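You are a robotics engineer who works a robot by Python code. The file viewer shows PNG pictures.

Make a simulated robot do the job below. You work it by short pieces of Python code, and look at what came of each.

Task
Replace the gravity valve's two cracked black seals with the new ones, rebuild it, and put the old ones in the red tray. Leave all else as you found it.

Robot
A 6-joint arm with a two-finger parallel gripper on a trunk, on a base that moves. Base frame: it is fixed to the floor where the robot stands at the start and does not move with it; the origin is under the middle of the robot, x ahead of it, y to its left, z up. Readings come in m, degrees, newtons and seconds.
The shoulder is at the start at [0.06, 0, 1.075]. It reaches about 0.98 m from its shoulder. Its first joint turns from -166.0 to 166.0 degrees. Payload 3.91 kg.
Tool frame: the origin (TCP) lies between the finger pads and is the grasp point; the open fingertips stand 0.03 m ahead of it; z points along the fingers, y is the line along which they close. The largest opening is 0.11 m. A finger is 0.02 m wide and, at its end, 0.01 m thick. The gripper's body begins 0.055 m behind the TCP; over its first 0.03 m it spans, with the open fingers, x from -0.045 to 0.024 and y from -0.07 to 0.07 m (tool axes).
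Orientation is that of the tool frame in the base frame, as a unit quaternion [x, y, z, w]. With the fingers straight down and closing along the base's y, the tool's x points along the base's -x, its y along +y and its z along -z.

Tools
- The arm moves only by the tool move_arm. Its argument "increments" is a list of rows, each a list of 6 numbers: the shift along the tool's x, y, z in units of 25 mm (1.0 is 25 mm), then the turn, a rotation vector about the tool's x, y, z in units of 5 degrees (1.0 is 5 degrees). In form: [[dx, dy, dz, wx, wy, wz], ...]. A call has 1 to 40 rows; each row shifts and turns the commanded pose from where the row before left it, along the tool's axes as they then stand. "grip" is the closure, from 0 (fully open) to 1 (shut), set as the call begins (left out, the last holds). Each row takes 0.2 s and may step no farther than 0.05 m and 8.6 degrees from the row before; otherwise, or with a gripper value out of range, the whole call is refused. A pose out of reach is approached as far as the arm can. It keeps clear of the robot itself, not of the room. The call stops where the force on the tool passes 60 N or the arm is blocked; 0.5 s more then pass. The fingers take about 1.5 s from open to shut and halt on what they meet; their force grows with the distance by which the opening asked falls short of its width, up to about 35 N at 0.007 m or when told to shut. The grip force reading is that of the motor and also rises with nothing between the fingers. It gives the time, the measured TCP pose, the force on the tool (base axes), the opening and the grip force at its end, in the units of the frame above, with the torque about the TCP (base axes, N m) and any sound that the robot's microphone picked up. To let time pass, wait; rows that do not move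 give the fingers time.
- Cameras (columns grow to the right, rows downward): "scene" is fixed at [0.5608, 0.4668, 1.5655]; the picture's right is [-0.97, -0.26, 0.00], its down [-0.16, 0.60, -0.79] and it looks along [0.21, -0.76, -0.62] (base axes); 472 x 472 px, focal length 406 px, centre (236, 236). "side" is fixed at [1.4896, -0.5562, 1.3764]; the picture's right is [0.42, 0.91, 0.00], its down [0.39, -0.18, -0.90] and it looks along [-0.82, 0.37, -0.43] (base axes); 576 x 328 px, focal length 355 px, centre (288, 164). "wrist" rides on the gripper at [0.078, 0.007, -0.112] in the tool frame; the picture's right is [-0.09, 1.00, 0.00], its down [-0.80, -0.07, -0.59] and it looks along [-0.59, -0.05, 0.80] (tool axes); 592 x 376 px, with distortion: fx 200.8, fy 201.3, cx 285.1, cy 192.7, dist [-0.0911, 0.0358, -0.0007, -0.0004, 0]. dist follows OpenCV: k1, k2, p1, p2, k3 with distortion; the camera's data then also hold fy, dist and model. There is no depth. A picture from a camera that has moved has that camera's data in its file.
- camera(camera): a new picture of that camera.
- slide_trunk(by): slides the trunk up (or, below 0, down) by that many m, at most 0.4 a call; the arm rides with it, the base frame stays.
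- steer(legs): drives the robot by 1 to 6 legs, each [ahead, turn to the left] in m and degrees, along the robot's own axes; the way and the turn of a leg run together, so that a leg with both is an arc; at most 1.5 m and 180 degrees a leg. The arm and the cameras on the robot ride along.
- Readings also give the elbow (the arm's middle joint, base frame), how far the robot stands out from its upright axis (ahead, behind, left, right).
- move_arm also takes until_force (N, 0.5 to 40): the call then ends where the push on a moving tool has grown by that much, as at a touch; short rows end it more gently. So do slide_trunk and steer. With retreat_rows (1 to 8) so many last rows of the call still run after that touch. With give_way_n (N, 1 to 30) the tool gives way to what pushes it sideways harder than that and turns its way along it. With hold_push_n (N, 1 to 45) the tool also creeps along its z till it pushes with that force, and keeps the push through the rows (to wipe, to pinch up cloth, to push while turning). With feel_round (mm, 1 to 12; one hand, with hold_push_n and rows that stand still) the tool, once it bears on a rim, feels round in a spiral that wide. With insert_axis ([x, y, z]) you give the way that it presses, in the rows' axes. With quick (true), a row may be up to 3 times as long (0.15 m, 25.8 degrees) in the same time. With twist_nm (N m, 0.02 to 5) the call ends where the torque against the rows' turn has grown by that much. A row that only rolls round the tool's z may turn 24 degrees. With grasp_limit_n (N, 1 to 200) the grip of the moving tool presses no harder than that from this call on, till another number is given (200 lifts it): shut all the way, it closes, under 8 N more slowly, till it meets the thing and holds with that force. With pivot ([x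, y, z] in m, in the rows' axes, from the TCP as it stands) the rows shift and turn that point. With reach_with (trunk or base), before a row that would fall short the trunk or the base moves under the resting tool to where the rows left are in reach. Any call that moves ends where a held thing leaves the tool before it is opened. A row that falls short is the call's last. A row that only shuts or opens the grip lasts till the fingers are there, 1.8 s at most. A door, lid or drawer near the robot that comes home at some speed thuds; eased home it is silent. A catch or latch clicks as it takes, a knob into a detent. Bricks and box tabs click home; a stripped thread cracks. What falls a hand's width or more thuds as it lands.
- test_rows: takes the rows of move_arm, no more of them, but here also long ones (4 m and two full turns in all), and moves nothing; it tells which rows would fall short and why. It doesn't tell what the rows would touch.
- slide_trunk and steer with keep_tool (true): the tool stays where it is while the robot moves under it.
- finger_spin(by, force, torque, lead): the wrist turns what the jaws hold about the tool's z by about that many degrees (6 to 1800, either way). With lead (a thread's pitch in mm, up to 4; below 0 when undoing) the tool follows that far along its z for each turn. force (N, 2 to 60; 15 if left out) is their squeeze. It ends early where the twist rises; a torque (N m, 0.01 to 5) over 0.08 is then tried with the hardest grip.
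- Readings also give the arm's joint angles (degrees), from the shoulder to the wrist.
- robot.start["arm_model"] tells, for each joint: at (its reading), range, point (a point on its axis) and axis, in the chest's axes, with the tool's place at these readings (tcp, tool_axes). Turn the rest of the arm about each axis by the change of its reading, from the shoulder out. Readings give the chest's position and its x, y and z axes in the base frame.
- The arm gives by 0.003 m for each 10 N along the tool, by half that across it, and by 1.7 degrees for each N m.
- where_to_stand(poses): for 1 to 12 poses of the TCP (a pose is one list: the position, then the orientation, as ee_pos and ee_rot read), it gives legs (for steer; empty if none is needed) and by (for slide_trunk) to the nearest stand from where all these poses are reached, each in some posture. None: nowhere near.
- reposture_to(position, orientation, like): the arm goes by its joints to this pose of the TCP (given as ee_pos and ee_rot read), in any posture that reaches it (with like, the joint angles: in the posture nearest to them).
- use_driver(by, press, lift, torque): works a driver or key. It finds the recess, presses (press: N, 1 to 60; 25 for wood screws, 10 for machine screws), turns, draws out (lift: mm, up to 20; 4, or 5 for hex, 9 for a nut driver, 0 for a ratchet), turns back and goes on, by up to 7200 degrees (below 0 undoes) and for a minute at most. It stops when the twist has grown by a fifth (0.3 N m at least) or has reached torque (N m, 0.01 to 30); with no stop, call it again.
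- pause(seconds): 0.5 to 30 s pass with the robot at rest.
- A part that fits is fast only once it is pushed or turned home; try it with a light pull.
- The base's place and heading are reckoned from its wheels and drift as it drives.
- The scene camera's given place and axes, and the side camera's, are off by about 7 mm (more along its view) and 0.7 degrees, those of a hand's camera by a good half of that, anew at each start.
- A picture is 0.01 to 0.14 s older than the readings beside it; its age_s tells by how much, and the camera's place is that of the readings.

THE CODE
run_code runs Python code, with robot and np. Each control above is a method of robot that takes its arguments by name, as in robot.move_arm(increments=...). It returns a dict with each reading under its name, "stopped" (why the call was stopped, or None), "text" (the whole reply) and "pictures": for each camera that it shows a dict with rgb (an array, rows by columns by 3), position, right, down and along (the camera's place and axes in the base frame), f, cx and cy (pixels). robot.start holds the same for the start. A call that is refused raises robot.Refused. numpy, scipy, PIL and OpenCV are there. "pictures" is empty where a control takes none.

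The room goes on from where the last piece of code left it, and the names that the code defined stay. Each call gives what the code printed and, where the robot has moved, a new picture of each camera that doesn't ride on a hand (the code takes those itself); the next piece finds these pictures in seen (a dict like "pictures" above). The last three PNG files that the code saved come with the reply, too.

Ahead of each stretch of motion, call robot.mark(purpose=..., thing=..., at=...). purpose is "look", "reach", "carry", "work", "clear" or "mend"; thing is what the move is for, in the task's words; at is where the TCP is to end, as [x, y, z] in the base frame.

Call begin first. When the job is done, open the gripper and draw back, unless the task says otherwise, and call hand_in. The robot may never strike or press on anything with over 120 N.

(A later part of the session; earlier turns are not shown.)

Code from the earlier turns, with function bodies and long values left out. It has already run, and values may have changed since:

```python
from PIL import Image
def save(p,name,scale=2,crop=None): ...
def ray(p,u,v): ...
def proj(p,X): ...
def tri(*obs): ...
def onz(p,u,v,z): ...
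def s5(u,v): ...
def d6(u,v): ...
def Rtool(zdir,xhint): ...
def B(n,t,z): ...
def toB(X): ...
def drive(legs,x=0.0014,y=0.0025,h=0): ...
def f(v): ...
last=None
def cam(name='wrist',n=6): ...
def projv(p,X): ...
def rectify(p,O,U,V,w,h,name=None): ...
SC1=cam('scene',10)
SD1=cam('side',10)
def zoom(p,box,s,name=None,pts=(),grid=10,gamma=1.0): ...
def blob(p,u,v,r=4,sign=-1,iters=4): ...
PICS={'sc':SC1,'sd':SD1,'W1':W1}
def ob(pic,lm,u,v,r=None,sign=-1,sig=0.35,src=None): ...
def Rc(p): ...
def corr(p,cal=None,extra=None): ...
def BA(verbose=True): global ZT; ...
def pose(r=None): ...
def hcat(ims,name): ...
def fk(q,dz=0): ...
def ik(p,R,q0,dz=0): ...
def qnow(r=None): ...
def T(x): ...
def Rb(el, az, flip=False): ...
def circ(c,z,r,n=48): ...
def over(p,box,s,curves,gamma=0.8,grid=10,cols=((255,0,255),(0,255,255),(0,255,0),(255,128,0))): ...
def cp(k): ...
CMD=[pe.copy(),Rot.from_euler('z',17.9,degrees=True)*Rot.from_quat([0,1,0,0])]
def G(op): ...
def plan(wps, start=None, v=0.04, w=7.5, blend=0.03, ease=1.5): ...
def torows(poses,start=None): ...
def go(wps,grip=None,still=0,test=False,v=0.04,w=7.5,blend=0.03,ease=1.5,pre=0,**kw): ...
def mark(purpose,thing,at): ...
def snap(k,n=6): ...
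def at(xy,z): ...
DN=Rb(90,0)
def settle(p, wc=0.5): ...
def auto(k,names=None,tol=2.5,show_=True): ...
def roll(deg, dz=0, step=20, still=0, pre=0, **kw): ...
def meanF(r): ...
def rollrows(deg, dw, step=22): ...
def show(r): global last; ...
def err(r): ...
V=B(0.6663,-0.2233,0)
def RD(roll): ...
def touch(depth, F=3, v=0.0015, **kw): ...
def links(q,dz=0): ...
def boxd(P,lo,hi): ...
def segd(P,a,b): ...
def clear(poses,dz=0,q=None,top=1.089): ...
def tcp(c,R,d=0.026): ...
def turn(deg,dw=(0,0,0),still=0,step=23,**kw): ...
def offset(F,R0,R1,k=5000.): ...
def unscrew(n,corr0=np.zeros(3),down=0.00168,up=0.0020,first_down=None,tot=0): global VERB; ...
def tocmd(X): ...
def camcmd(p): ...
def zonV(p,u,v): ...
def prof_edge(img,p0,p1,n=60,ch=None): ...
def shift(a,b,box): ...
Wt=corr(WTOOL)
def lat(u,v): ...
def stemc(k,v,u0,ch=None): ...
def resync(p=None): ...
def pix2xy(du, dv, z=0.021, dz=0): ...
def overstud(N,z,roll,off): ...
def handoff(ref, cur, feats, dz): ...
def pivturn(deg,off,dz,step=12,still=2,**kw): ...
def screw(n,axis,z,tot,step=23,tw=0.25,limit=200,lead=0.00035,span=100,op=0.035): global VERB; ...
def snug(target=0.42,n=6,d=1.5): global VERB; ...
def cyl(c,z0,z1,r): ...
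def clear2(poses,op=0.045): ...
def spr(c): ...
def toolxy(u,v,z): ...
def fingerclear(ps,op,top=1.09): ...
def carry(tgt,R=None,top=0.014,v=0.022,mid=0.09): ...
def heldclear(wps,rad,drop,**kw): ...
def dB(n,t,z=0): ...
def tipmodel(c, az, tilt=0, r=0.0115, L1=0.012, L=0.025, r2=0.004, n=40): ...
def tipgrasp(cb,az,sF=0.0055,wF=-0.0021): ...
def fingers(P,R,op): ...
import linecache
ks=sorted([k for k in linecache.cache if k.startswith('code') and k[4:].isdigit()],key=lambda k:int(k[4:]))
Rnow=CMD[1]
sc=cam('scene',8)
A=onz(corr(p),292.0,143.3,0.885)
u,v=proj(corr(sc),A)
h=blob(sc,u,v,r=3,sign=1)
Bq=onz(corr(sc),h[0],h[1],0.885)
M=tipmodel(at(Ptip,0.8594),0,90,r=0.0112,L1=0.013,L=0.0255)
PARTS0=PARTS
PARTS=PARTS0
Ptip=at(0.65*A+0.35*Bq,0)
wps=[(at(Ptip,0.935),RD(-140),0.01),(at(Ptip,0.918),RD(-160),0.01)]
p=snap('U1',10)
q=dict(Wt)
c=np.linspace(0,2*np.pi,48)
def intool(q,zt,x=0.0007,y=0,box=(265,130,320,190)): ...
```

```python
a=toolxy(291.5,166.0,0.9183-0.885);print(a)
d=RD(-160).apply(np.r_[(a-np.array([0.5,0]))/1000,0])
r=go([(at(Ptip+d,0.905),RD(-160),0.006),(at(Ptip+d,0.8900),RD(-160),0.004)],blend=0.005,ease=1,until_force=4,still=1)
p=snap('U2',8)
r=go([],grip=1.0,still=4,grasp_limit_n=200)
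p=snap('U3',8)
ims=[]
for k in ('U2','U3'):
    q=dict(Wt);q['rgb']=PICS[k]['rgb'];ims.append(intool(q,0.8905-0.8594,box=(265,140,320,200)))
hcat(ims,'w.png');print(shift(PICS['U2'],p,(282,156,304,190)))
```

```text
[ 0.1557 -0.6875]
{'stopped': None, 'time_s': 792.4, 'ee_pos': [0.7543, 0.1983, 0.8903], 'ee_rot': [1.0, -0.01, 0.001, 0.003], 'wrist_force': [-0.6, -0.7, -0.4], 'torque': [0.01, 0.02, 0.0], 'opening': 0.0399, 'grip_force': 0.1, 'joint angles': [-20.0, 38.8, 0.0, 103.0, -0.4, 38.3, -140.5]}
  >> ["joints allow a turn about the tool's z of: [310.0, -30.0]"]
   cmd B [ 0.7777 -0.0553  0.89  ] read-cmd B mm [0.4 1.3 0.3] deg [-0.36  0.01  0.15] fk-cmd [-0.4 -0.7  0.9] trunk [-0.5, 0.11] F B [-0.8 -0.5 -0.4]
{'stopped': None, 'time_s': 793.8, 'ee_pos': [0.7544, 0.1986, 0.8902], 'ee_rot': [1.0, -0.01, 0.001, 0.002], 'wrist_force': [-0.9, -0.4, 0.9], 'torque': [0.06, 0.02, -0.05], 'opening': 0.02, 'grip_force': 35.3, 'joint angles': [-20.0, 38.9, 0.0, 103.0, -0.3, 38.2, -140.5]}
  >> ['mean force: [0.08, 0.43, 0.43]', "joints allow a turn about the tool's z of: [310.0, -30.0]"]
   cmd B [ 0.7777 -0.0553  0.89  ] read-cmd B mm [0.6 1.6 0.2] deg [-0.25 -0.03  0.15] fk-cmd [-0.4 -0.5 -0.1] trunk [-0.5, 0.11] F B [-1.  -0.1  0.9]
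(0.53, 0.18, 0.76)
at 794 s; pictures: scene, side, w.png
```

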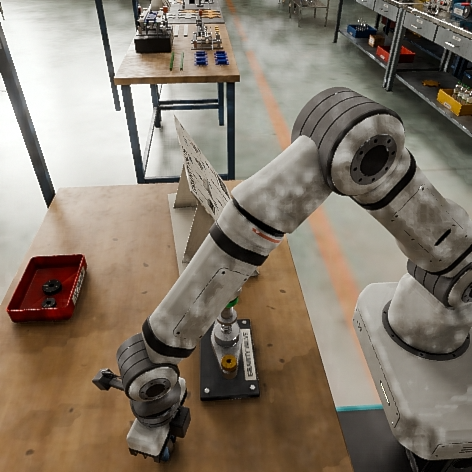

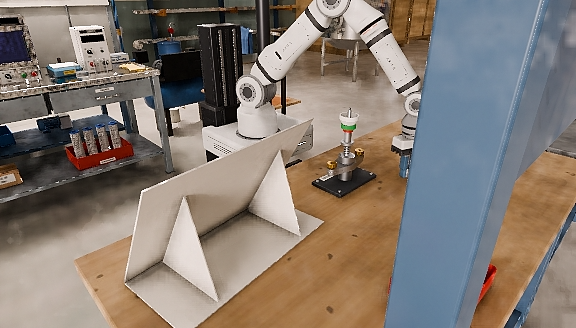

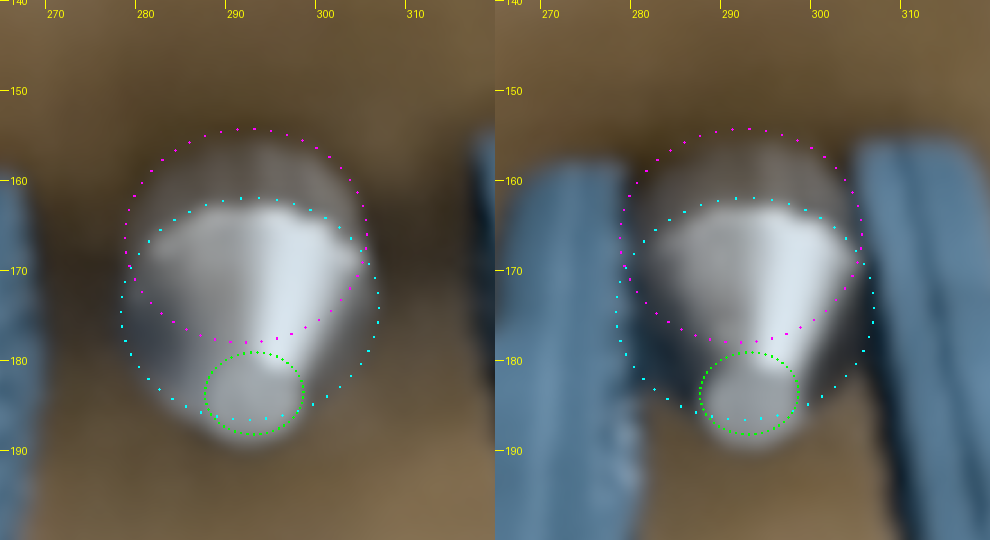

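```python
mark('carry','tip',at(V,1.121))
p0=CMD[0].copy();tgt=at(V,1.1345)
d=tgt-p0;d[2]=0;dh=d/np.linalg.norm(d)
wps=[(at(p0,0.95),RD(-160),0.011),(at(p0+dh*0.04,1.09),RD(-160),0.011),(at(p0+dh*0.075,1.135),RD(-160),0.011)]
r=go(wps,blend=0.04,ease=2.5,still=1)
p=snap('U4',8)
print(shift(PICS['U3'],p,(282,156,304,190)))
hcat([zoom(PICS[k],(265,145,320,205),7,gamma=0.7) for k in ['U3','U4']],'w.png')
```

```text
{'stopped': None, 'time_s': 799.7, 'ee_pos': [0.7348, 0.1241, 1.1351], 'ee_rot': [1.0, -0.01, 0.001, 0.003], 'wrist_force': [-0.2, -1.0, -0.5], 'torque': [-0.01, 0.02, 0.01], 'opening': 0.02, 'grip_force': 35.0, 'joint angles': [-14.6, 13.2, 0.0, 100.7, -0.3, 66.2, -146.1]}
  >> ["joints allow a turn about the tool's z of: [310.0, -20.0]"]
   cmd B [ 0.7362 -0.1178  1.135 ] read-cmd B mm [-0.4 -0.2  0.1] deg [-0.36  0.01  0.15] fk-cmd [ 0.3 -0.6  0.6] trunk [-0.5, 0.11] F B [-0.5 -0.9 -0.5]
(0.27, -0.05, 0.85)
at 800 s; pictures: scene, side, w.png
```

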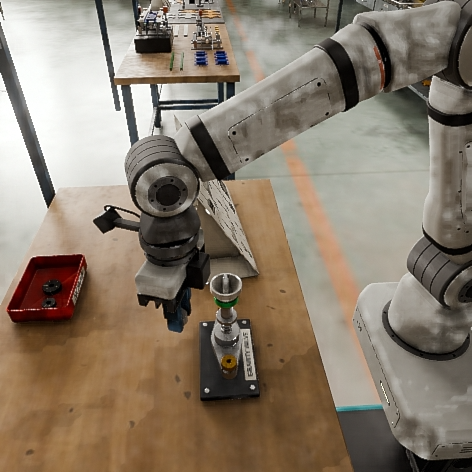

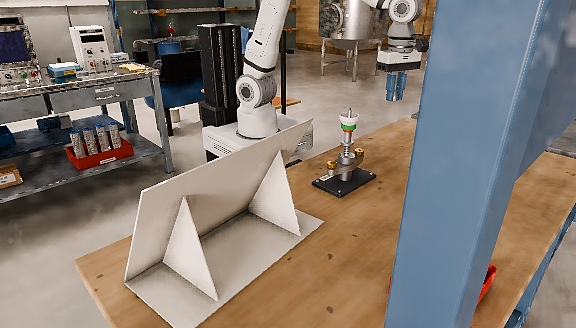

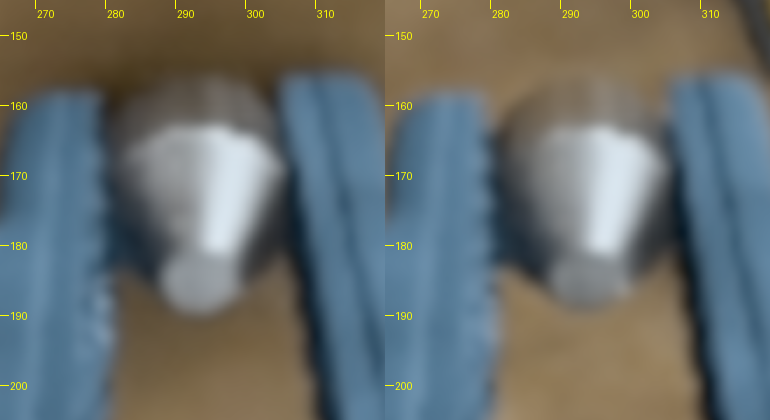

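```python
tgt=at(V,1.131)
wps=[(at(tgt-dh*0.04,1.137),RD(-160),0.011),(tgt,RD(-160),0.008)]
hc=heldclear(wps,0.012,0.032,blend=0.03);print(hc);assert min(hc)>7
r=go(wps,blend=0.03,ease=2.5,still=2)
p=snap('tip_over',10)
print('part',shift(PICS['U4'],p,(282,156,304,190)))
hcat([zoom(PICS[k],(250,105,335,195),4.4) for k in ['W6','tip_over','tipfree']],'w.png')
sc=cam('scene',8);sd=cam('side',8)
M=tipmodel(at(V,1.131-0.031),0,90,r=0.0112,L1=0.013,L=0.0255)
o=[over(corr(sc),(200,245,250,305),10,M+[circ(V,1.067,0.027)]),over(corr(sd),(330,80,370,140),10,M+[circ(V,1.067,0.027)])]
hcat(o,'s.png')
```

```text
(np.float64(9.0), np.float64(7.8))
{'stopped': None, 'time_s': 803.4, 'ee_pos': [0.7034, 0.0021, 1.1297], 'ee_rot': [1.0, -0.01, 0.001, 0.003], 'wrist_force': [0.5, 0.0, -0.3], 'torque': [0.0, -0.01, -0.01], 'opening': 0.02, 'grip_force': 34.6, 'joint angles': [-2.2, 2.0, 0.0, 115.5, -0.3, 62.6, -158.5]}
  >> ['mean force: [-0.61, -0.17, -0.51]', "joints allow a turn about the tool's z of: [330.0, -10.0]"]
   cmd B [ 0.6663 -0.2233  1.131 ] read-cmd B mm [ 0.6 -0.2 -1.3] deg [-0.36  0.01  0.15] fk-cmd [-0.4 -0.3  0.2] trunk [-0.5, 0.11] F B [ 0.5 -0.2 -0.3]
part (-0.11, 0.31, 0.87)
at 803 s; pictures: scene, side, w.png, s.png
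```

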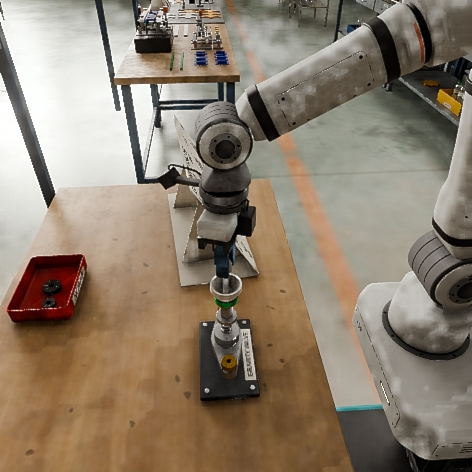

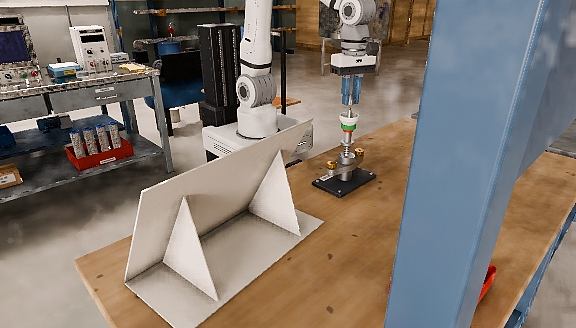

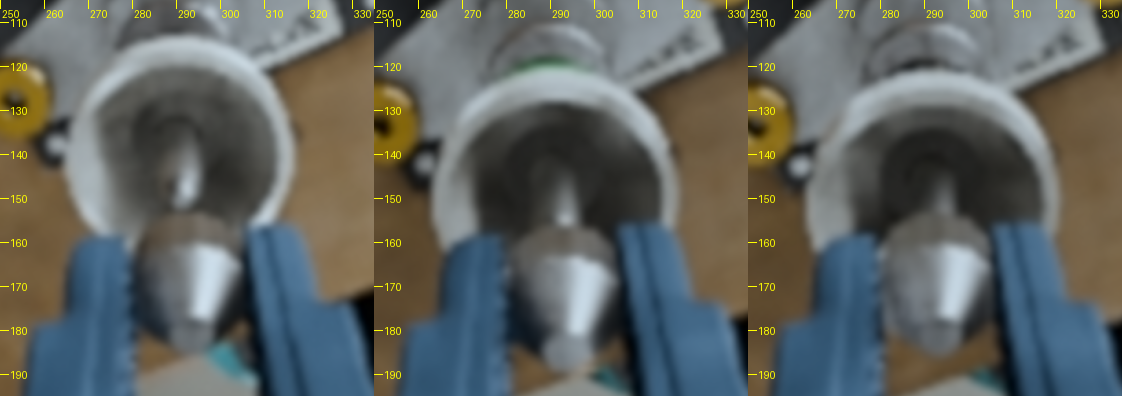

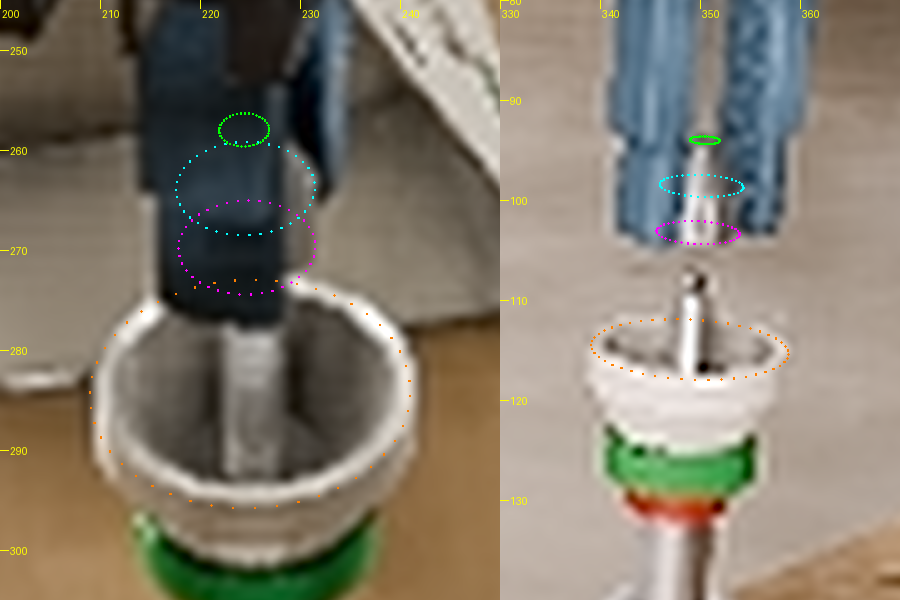

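```python
for k in ('tipfree','W6'):
    ref=PICS[k];zr=(ref['read'][0][2]+ref['cmd'][0][2])/2;dz=1.1305-zr
    if k=='tipfree':
        f=[((266,116,316,134),zr-1.067),((261,138,272,158),zr-1.067),((311,136,323,154),zr-1.067),((238,122,268,150),zr-0.93),((300,96,335,122),zr-0.874)]
    else:
        f=[((238,116,268,146),zr-0.93),((300,94,335,118),zr-0.874)]
    print(k,round(dz*1000,1),handoff(ref,p,f,dz))
print('in hand ref',toolxy(293.3,181,0.8937-0.885),'now',toolxy(293.2,184.7,0.8905-0.885))
q=dict(Wt);ims=[]
for k,z,zt in (('tipfree',1.1245,0.8937-0.8594),('tip_over',1.1305,0.8905-0.8594)):
    q=dict(Wt);q['rgb']=PICS[k]['rgb']
    cur=[np.c_[rr*np.cos(c),rr*np.sin(c),np.full(48,zt-s)] for rr,s in((0.0112,0),(0.0112,0.013),(0.004,0.0255))]+[np.c_[0.027*np.cos(c),0.027*np.sin(c),np.full(48,z-1.067)]]
    ims.append(over(q,(257,112,325,195),8,cur,gamma=0.8))
hcat(ims,'w.png')
```

```text
tipfree 6.1 [([1.5, 1.1], 0.85), ([2.1, 1.0], 0.91), ([1.2, 0.9], 0.96), ([1.3, 1.3], 0.88), ([1.5, 2.0], 0.96)]
W6 -21.0 [([0.7, -0.2], 0.83), ([2.0, -0.1], 0.9)]
in hand ref [1.0859 0.1643] now [-0.0303 -0.0746]
at 803 s; pictures: w.png
```

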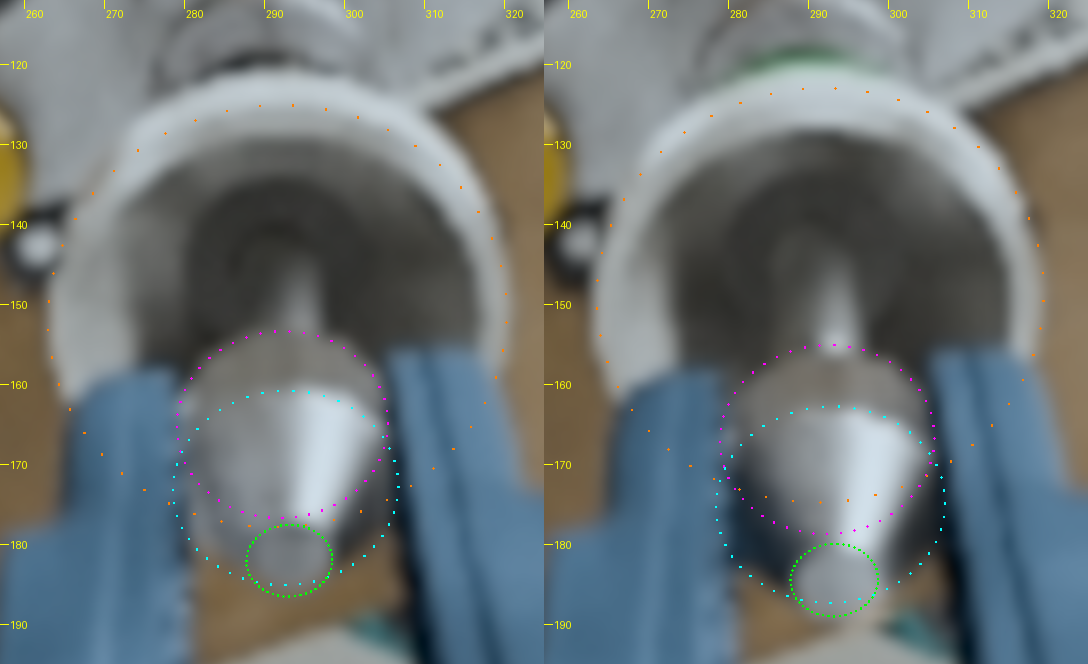

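```python
p1=CMD[0]+RD(-160).apply([-0.0003,-0.0005,0])
mark('work','tip',at(V,1.114))
r=go([(at(p1,1.126),RD(-160),0.002),(at(p1,1.1165),RD(-160),0.001)],ease=0,until_force=3.5,still=3)
print(toB(meanF(r)))
p=snap('tip_on',8)
print('part',shift(PICS['tip_over'],p,(282,160,304,190)))
sd=cam('side',8)
hcat([zoom(PICS[k],(257,112,325,195),6) for k in ['tipfree','tip_on']]+[zoom(sd,(332,85,368,135),10)],'w.png')
```

```text
{'stopped': "stopped in row 12: the force on the tool changed by as much as was asked; the commanded pose now lies on the row's line, as far along as the tool got", 'time_s': 806.4, 'ee_pos': [0.7024, 0.0018, 1.1187], 'ee_rot': [1.0, -0.01, 0.001, 0.002], 'wrist_force': [-0.5, -0.2, 0.6], 'torque': [0.03, 0.02, 0.01], 'opening': 0.0199, 'grip_force': 35.0, 'joint angles': [-2.2, 2.7, 0.0, 116.6, -0.3, 60.7, -158.5]}
  >> ["joints allow a turn about the tool's z of: [330.0, -10.0]", "stopped in row 12: the force on the tool changed by as much as was asked; the commanded pose now lies on the row's line, as far along as the tool got"]
   cmd B [ 0.6662 -0.2227  1.1165] read-cmd B mm [-0.3 -0.8  2.2] deg [-0.25 -0.03  0.15] fk-cmd [ 0.5 -0.9  3.3] trunk [-0.5, 0.11] F B [-0.5 -0.   0.6]
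   !! STOPPED: CMD reset to reading
[-0.5377 -0.0291  0.6   ]
part (0.08, -0.48, 0.77)
at 806 s; pictures: scene, side, w.png
```

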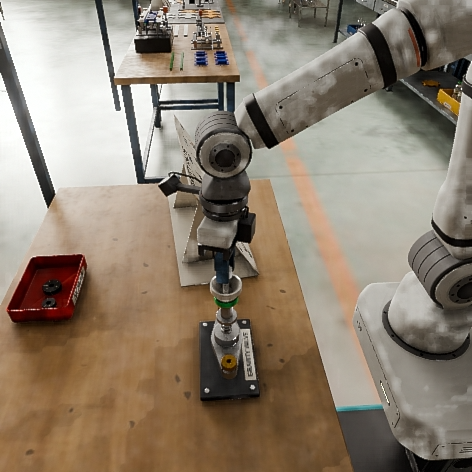

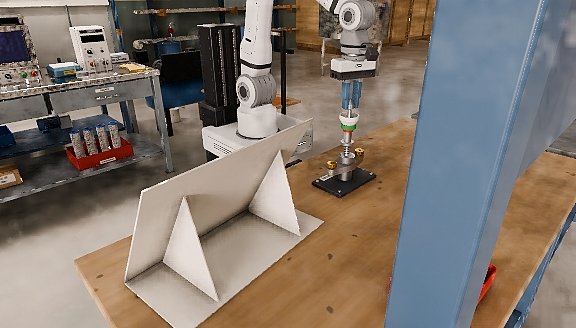

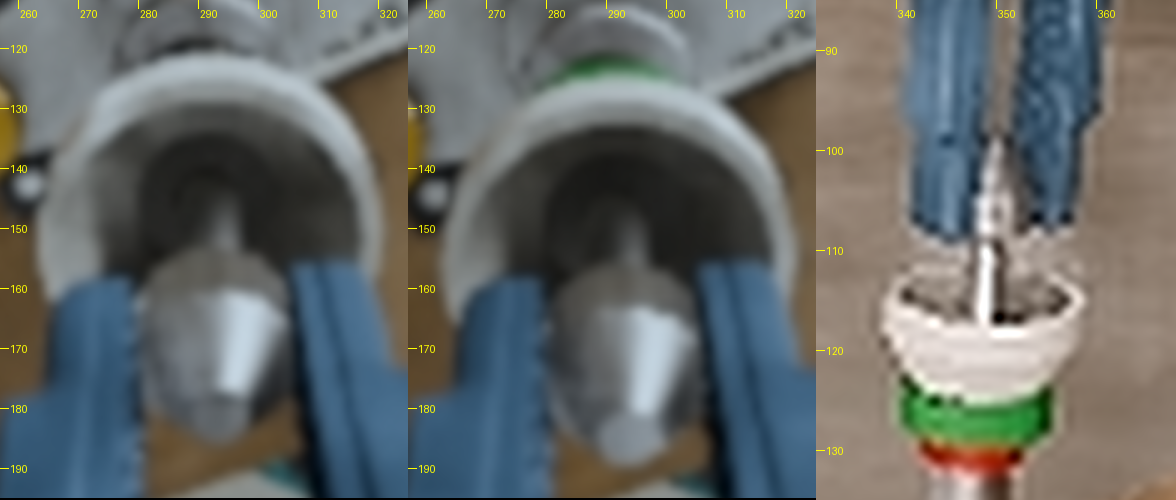

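```python
CMD[:]=[at(p1,1.1188),RD(-160)]
r=turn(40,(0,0,-0.0010),step=10,twist_nm=0.3)
if not r['stopped']:
    r=turn(280,(0,0,-0.0010),step=18,still=3,twist_nm=0.3)
print(toB(meanF(r)),r['torque'])
p=snap('tip_1',8)
sd=cam('side',8)
hcat([zoom(PICS[k],(257,112,325,195),6) for k in ['tip_on','tip_1']]+[zoom(sd,(332,85,368,135),10)],'w.png')
```

```text
{'stopped': None, 'time_s': 807.8, 'ee_pos': [0.7024, 0.0017, 1.1186], 'ee_rot': [0.935, -0.354, 0.0, 0.002], 'wrist_force': [0.4, -0.2, 2.9], 'torque': [-0.02, 0.06, -0.01], 'opening': 0.0199, 'grip_force': 34.7, 'joint angles': [-2.2, 2.8, 0.0, 116.6, -0.2, 60.8, -118.3]}
  >> ["joints allow a turn about the tool's z of: [290.0, -50.0]"]
   cmd B [ 0.6662 -0.2227  1.1178] read-cmd B mm [-0.3 -0.9  0.8] deg [-0.18  0.15 -0.17] fk-cmd [ 0.2 -0.5  1.4] trunk [-0.5, 0.11] F B [ 0.3 -0.3  2.9]
{'stopped': None, 'time_s': 811.8, 'ee_pos': [0.703, 0.0018, 1.1185], 'ee_rot': [0.944, 0.33, 0.0, -0.001], 'wrist_force': [-0.9, -0.6, 6.2], 'torque': [-0.02, -0.03, 0.03], 'opening': 0.02, 'grip_force': 35.3, 'joint angles': [-2.0, 2.8, 0.0, 116.7, 0.1, 60.6, 161.5]}
  >> ['mean force: [-0.04, 0.06, 5.5]', "joints allow a turn about the tool's z of: [10.0, -330.0]"]
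   cmd B [ 0.6662 -0.2227  1.1168] read-cmd B mm [ 0.3 -1.   1.7] deg [ 0.11  0.   -0.16] fk-cmd [ 0.3 -1.   1.8] trunk [-0.5, 0.11] F B [-1.  -0.3  6.2]
[-0.0187  0.0697  5.5   ] [-0.02, -0.03, 0.03]
at 812 s; pictures: scene, side, w.png
```

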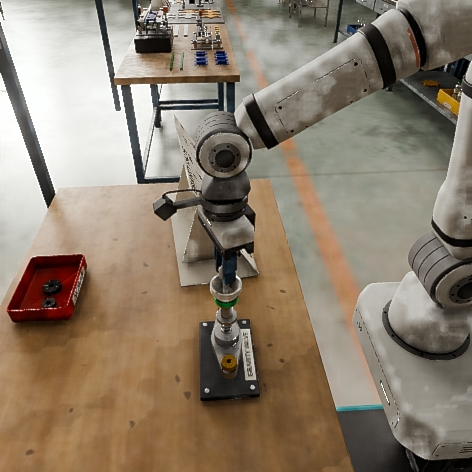

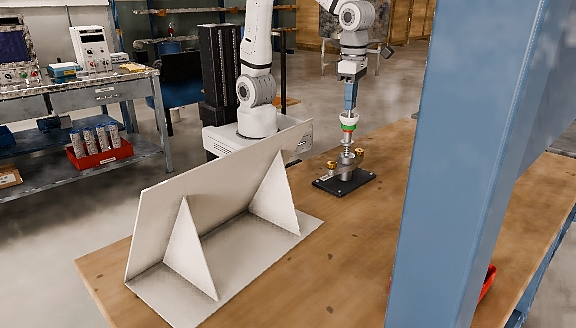

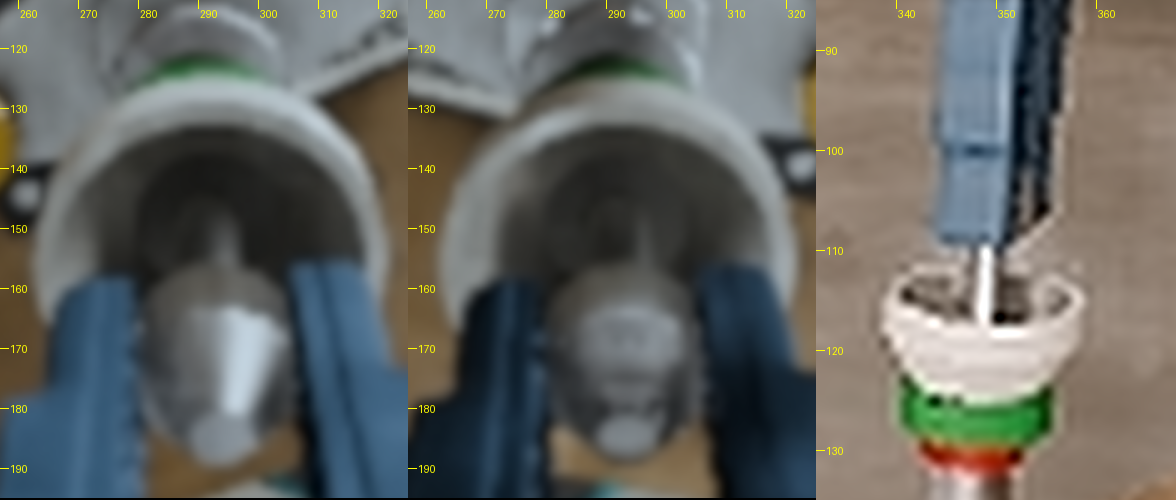

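```python
z0=CMD[0][2]
r=go([(at(p1,z0+0.0036),CMD[1])],v=0.0012,ease=0,still=4)
print(toB(meanF(r)),r['ee_pos'][2])
```

```text
{'stopped': None, 'time_s': 813.5, 'ee_pos': [0.703, 0.0018, 1.1185], 'ee_rot': [0.943, 0.332, -0.002, 0.0], 'wrist_force': [-1.6, -0.7, -5.8], 'torque': [-0.01, 0.01, 0.0], 'opening': 0.02, 'grip_force': 35.1, 'joint angles': [-2.0, 2.8, 0.0, 116.7, 0.1, 60.7, 161.2]}
  >> ['mean force: [-0.8, -0.27, -5.6]', "joints allow a turn about the tool's z of: [10.0, -330.0]"]
   cmd B [ 0.6662 -0.2227  1.1204] read-cmd B mm [ 0.3 -1.  -1.9] deg [-0.    0.23  0.09] fk-cmd [-0.  -1.  -1.9] trunk [-0.5, 0.11] F B [-1.7 -0.2 -5.8]
[-0.8443  0.0007 -5.6   ] 1.1185
at 814 s; pictures: scene, side
```

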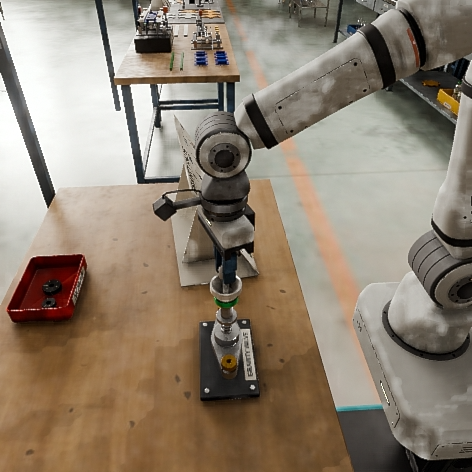

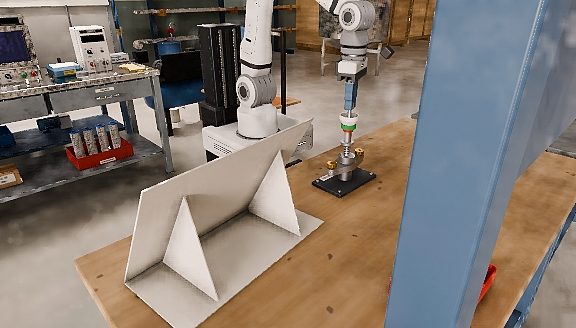

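```python
r=go([(at(p1,1.1184),CMD[1])],v=0.002,ease=0)
ax=p1+dB(0.0,0.0)
tot,z=screw(2,ax,1.1184,320,step=22,tw=0.25,limit=200,lead=0.0009,span=320,op=0.030)
p=snap('tip_2',8)
sd=cam('side',8)
hcat([zoom(PICS[k],(257,112,325,195),6) for k in ['tip_1','tip_2']]+[zoom(sd,(332,85,368,135),10)],'w.png')
```

```text
{'stopped': None, 'time_s': 814.1, 'ee_pos': [0.703, 0.0018, 1.1185], 'ee_rot': [0.943, 0.332, -0.002, 0.0], 'wrist_force': [-0.3, -0.9, -0.2], 'torque': [-0.01, 0.04, -0.04], 'opening': 0.02, 'grip_force': 34.7, 'joint angles': [-2.0, 2.8, 0.0, 116.7, 0.1, 60.6, 161.2]}
  >> ["joints allow a turn about the tool's z of: [10.0, -330.0]"]
   cmd B [ 0.6662 -0.2227  1.1184] read-cmd B mm [ 0.3 -1.   0.1] deg [-0.    0.23  0.09] fk-cmd [ 0.3 -1.   0.2] trunk [-0.5, 0.11] F B [-0.6 -0.8 -0.2]
640 t 822.8 F [0.1 0.8 3.2] Tz 0.04 z 1.1162 cmd [ 0.6662 -0.2227  1.1175] op 0.0201
960 t 831.4 F [-0.2  0.1  0.3] Tz 0.04 z 1.1144 cmd [ 0.6662 -0.2227  1.1166] op 0.0205
at 831 s; pictures: scene, side, w.png
```

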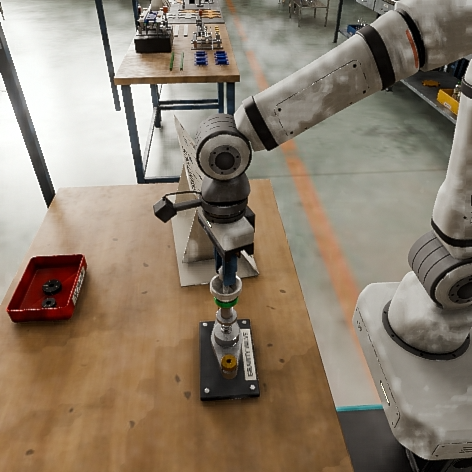

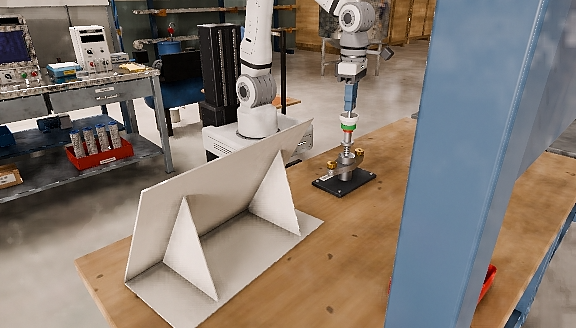

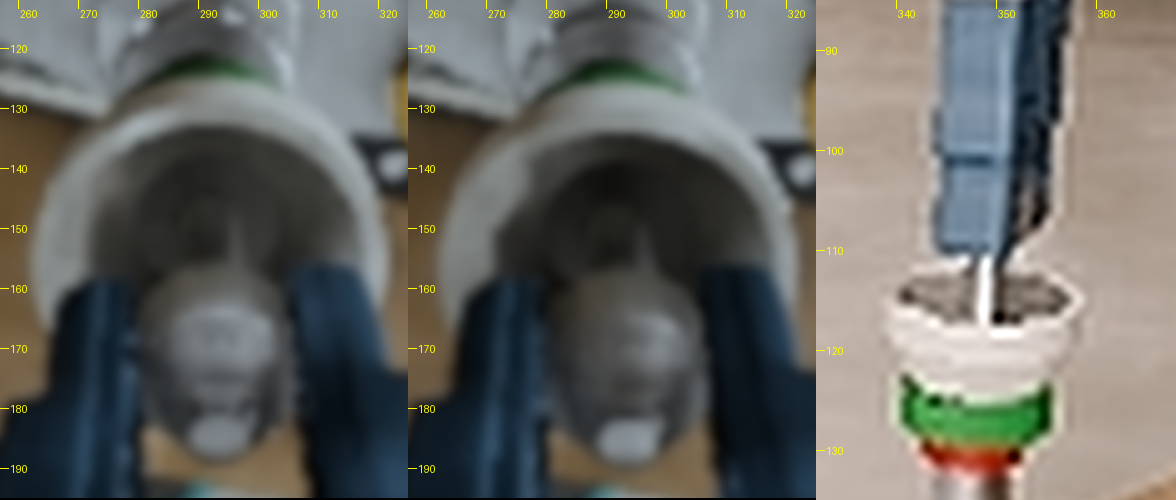

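```python
tot,z=screw(1,ax,z-0.0002,tot,step=16,tw=0.25,limit=200,lead=0.0009,span=320,op=0.030)
print(last['stopped'],last['torque'])
if not last['stopped'] and abs(last['torque'][2])<0.15:
    tot,z=screw(1,ax,z,tot,step=9,tw=0.25,limit=200,lead=0.0009,span=320,op=0.030)
    print(last['stopped'],last['torque'],last['joint angles'])
p=snap('tip_3',8)
sd=cam('side',8)
hcat([zoom(PICS[k],(257,112,325,195),6) for k in ['tip_2','tip_3']]+[zoom(sd,(332,85,368,135),10)],'w.png')
```

```text
1280 t 840.9 F [-0.4  0.3  0.4] Tz 0.03 z 1.1138 cmd [ 0.6662 -0.2227  1.1155] op 0.0208
None [0.01, 0.03, 0.03]
{'stopped': 'stopped in row 24: the torque grew by the amount asked; the commanded pose is now the measured one', 'time_s': 851.3, 'ee_pos': [0.7023, 0.003, 1.1154], 'ee_rot': [0.085, 0.996, 0.001, -0.001], 'wrist_force': [-0.5, 0.3, 0.5], 'torque': [0.0, -0.01, -0.18], 'opening': 0.0201, 'grip_force': 34.6, 'joint angles': [-2.1, 3.0, 0.0, 117.0, 0.0, 60.1, 29.9]}
  >> ["joints allow a turn about the tool's z of: [140.0, -200.0]", 'stopped in row 24: the torque grew by the amount asked; the commanded pose is now the measured one']
   !! turned only 188.5
   cmd B [ 0.6662 -0.2227  1.115 ] read-cmd B mm [-0.   0.4  0.4] deg [0.15 0.06 0.  ] fk-cmd [ 0.4 -0.6  0.3] trunk [-0.5, 0.11] F B [-0.4  0.4  0.5]
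1468 t 851.3 F [-0.4  0.4  0.5] Tz -0.18 z 1.1154 cmd [ 0.6662 -0.2227  1.115 ] op 0.0201
stopped in row 24: the torque grew by the amount asked; the commanded pose is now the measured one [0.0, -0.01, -0.18] [-2.1, 3.0, 0.0, 117.0, 0.0, 60.1, 29.9]
at 851 s; pictures: scene, side, w.png
```

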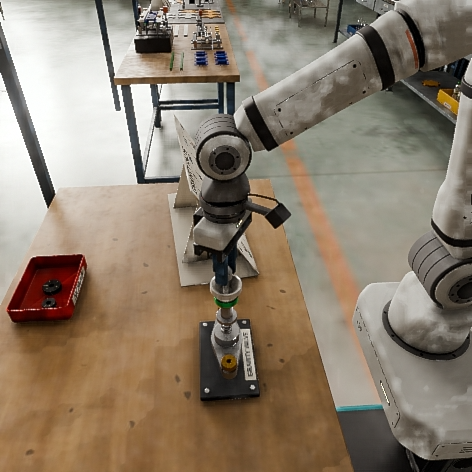

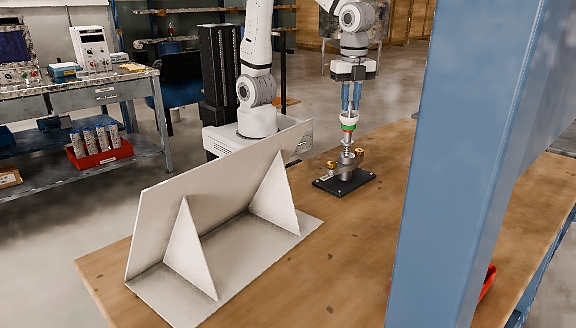

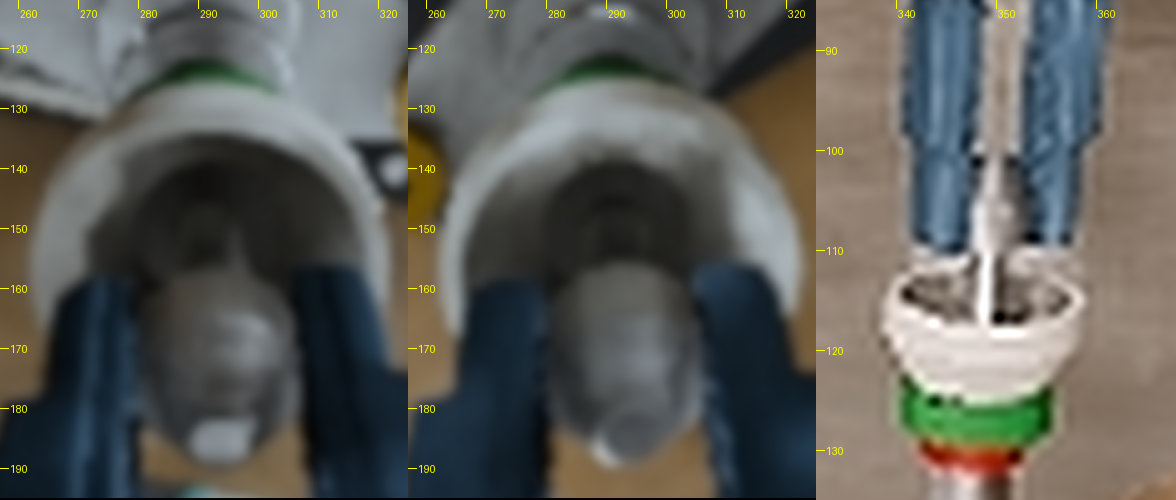

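```python
snug(target=0.38,n=6,d=1.5)
p=snap('tip_4',8)
print(last['torque'],last['joint angles'],last['opening'],[l for l in last['text'].split('\n') if 'heard' in l])
```

```text
snug 30.8 T [0.02, 0.0, 0.18] op 0.0199 35.1
  snug 31.8 T [-0.01, -0.01, 0.42] op 0.0199 34.5
[-0.01, -0.01, 0.42] [-2.1, 3.0, 0.0, 117.0, 0.0, 60.1, 31.8] 0.0199 []
at 853 s; pictures: scene, side
```

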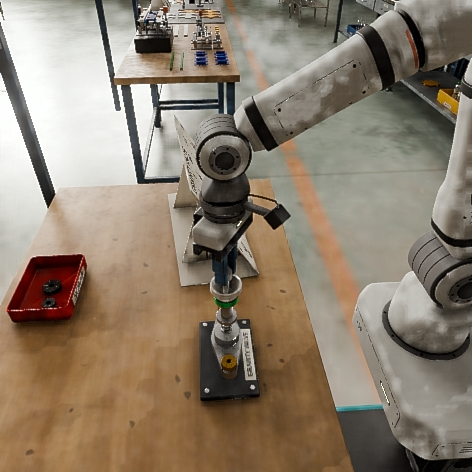

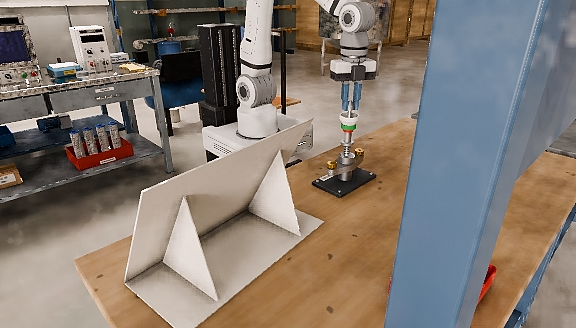

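```python
p0=CMD[0].copy();R0=CMD[1]
end=B(0.585,-0.15,1.235)
wps=[(at(p0,1.185),R0,0.02),(end,RD(10),0.03)]
clear(plan(wps,blend=0.025),top=1.11);go(wps,blend=0.025,test=True)
fc=fingerclear(plan([(w[0],w[1],0.004) for w in wps],blend=0.025),0.045,top=1.11);print(fc);assert fc>10
mark('clear','tip',end)
go([],grip=G(0.045),still=1)
r=go(wps,blend=0.025,grip=0.0,still=3)
p=snap('END',10);sc=cam('scene',10);sd=cam('side',10)
Image.fromarray(p['rgb'].astype(np.uint8)).resize((1184,752),Image.LANCZOS).save('w.png')
hcat([zoom(SC1,(0,100,290,472),2,grid=0),zoom(sc,(0,100,290,472),2,grid=0)],'sc.png')
hcat([zoom(SD1,(305,90,385,205),7,grid=10),zoom(sd,(305,90,385,205),7,grid=10)],'sd.png')
```

```text
n 9 stem mm {'upper': 323, 'fore': 161, 'wrist': 106, 'body': 61, 'box': 70, 'cam': 110} sign 166 body ikerr 0 qmin [-15. -12. 111.  -0.  61.  25.] qmax [ -2.   2. 116.  -0.  79.  33.] dq [3. 3. 2. 0. 3. 3.]
9 every row is in reach
17.1
{'stopped': None, 'time_s': 853.9, 'ee_pos': [0.7024, 0.0031, 1.1152], 'ee_rot': [0.11, 0.994, 0.0, -0.001], 'wrist_force': [-0.2, -0.1, -0.3], 'torque': [0.0, -0.03, 0.01], 'opening': 0.0449, 'grip_force': 0.2, 'joint angles': [-2.1, 3.0, 0.0, 117.0, 0.0, 60.1, 32.7]}
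  >> ['mean force: [0.05, -0.27, 0.59]', "joints allow a turn about the tool's z of: [140.0, -200.0]"]
   cmd B [ 0.6662 -0.2227  1.115 ] read-cmd B mm [0.1 0.5 0.2] deg [0.05 0.1  0.13] fk-cmd [ 0.4 -0.6  0.3] trunk [-0.5, 0.11] F B [-0.2 -0.  -0.3]
{'stopped': None, 'time_s': 856.4, 'ee_pos': [0.6032, 0.0443, 1.2358], 'ee_rot': [-0.078, 0.997, -0.002, 0.001], 'wrist_force': [0.4, 0.2, -0.5], 'torque': [0.03, -0.01, 0.0], 'opening': 0.1102, 'grip_force': 0.0, 'joint angles': [-15.3, -11.6, 0.0, 112.6, -0.2, 79.1, 24.5]}
  >> ['mean force: [-0.5, -0.18, 0.25]', "joints allow a turn about the tool's z of: [140.0, -190.0]"]
   cmd B [ 0.585 -0.15   1.235] read-cmd B mm [ 0.6 -1.4  0.8] deg [-0.25 -0.05  0.25] fk-cmd [ 0.4 -1.4  1. ] trunk [-0.5, 0.11] F B [ 0.4  0.1 -0.5]
at 856 s; pictures: scene, side, w.png, sc.png, sd.png
```

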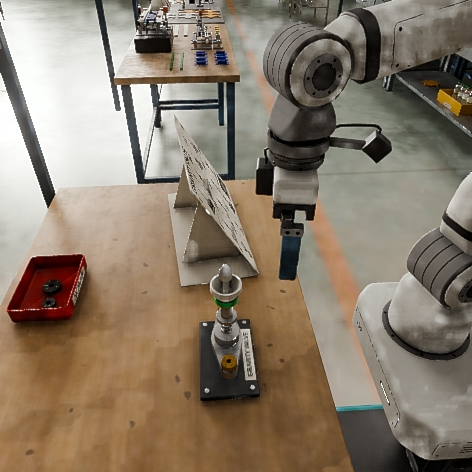

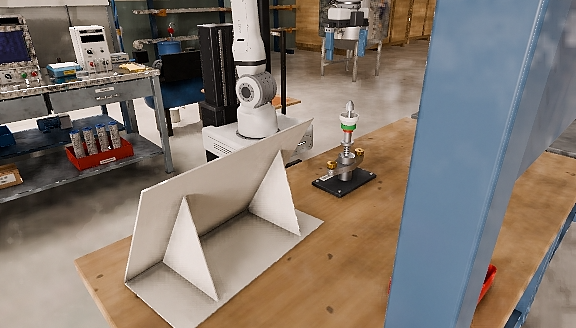

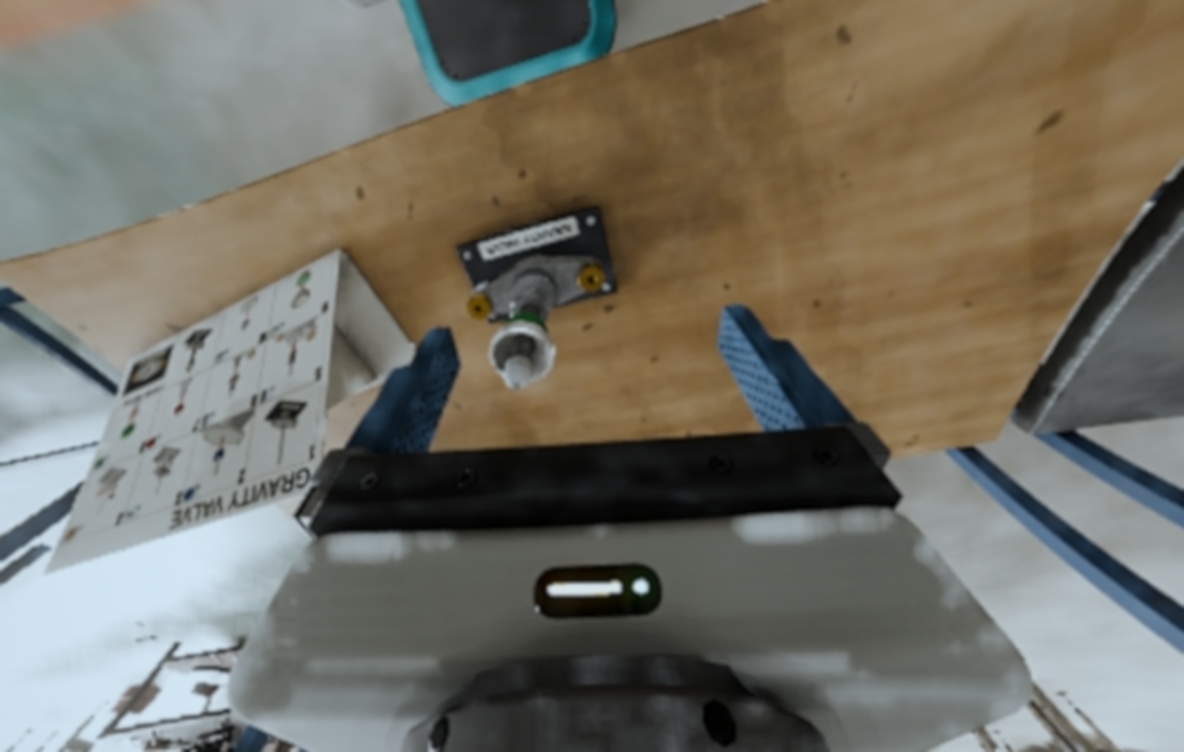

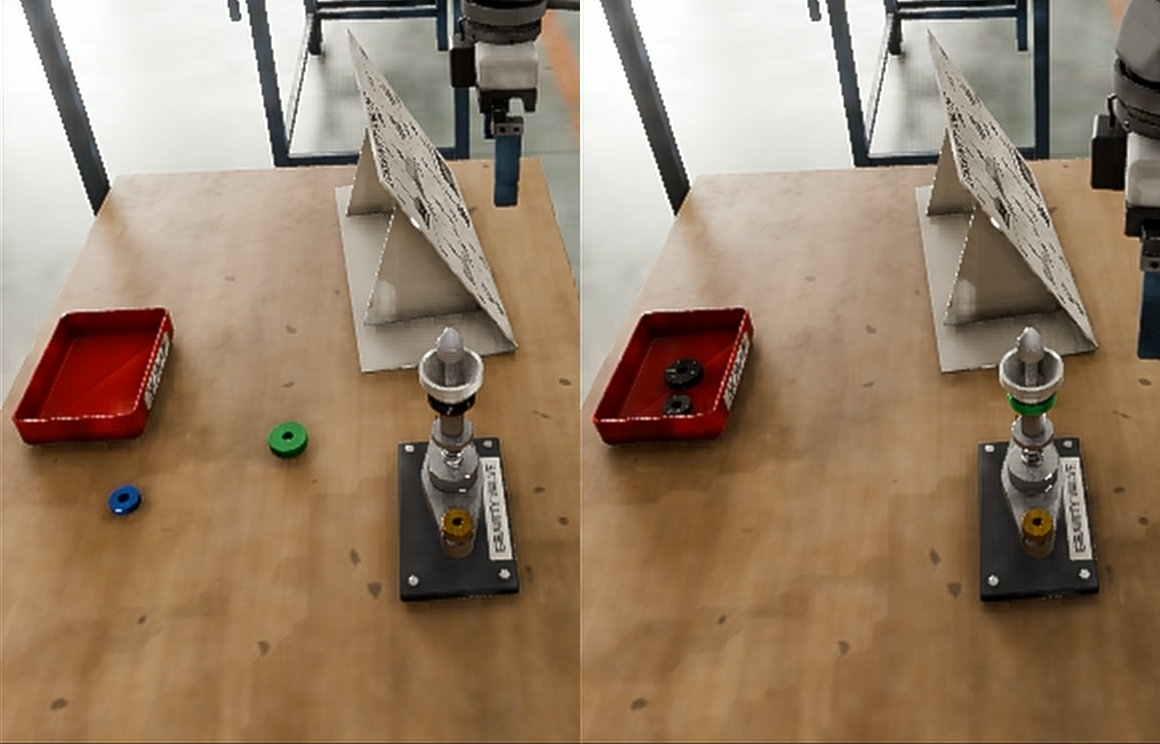

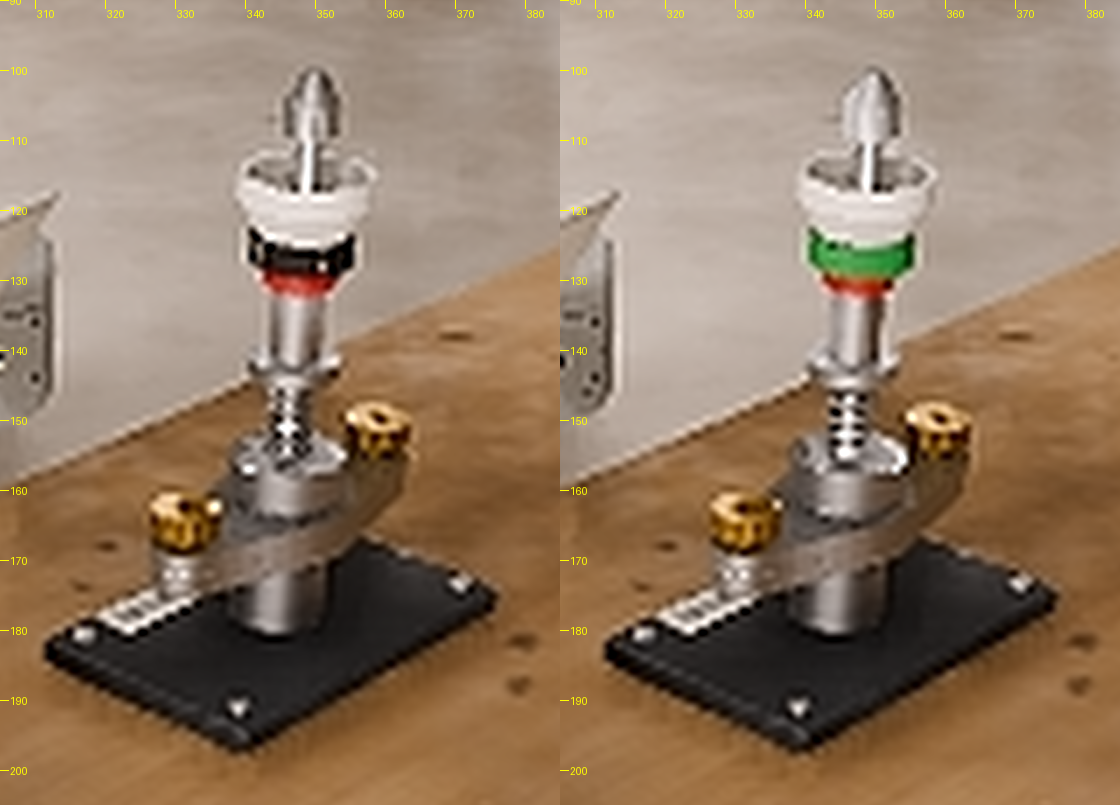

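Request:
hand_in()

```text
Handed in.
```

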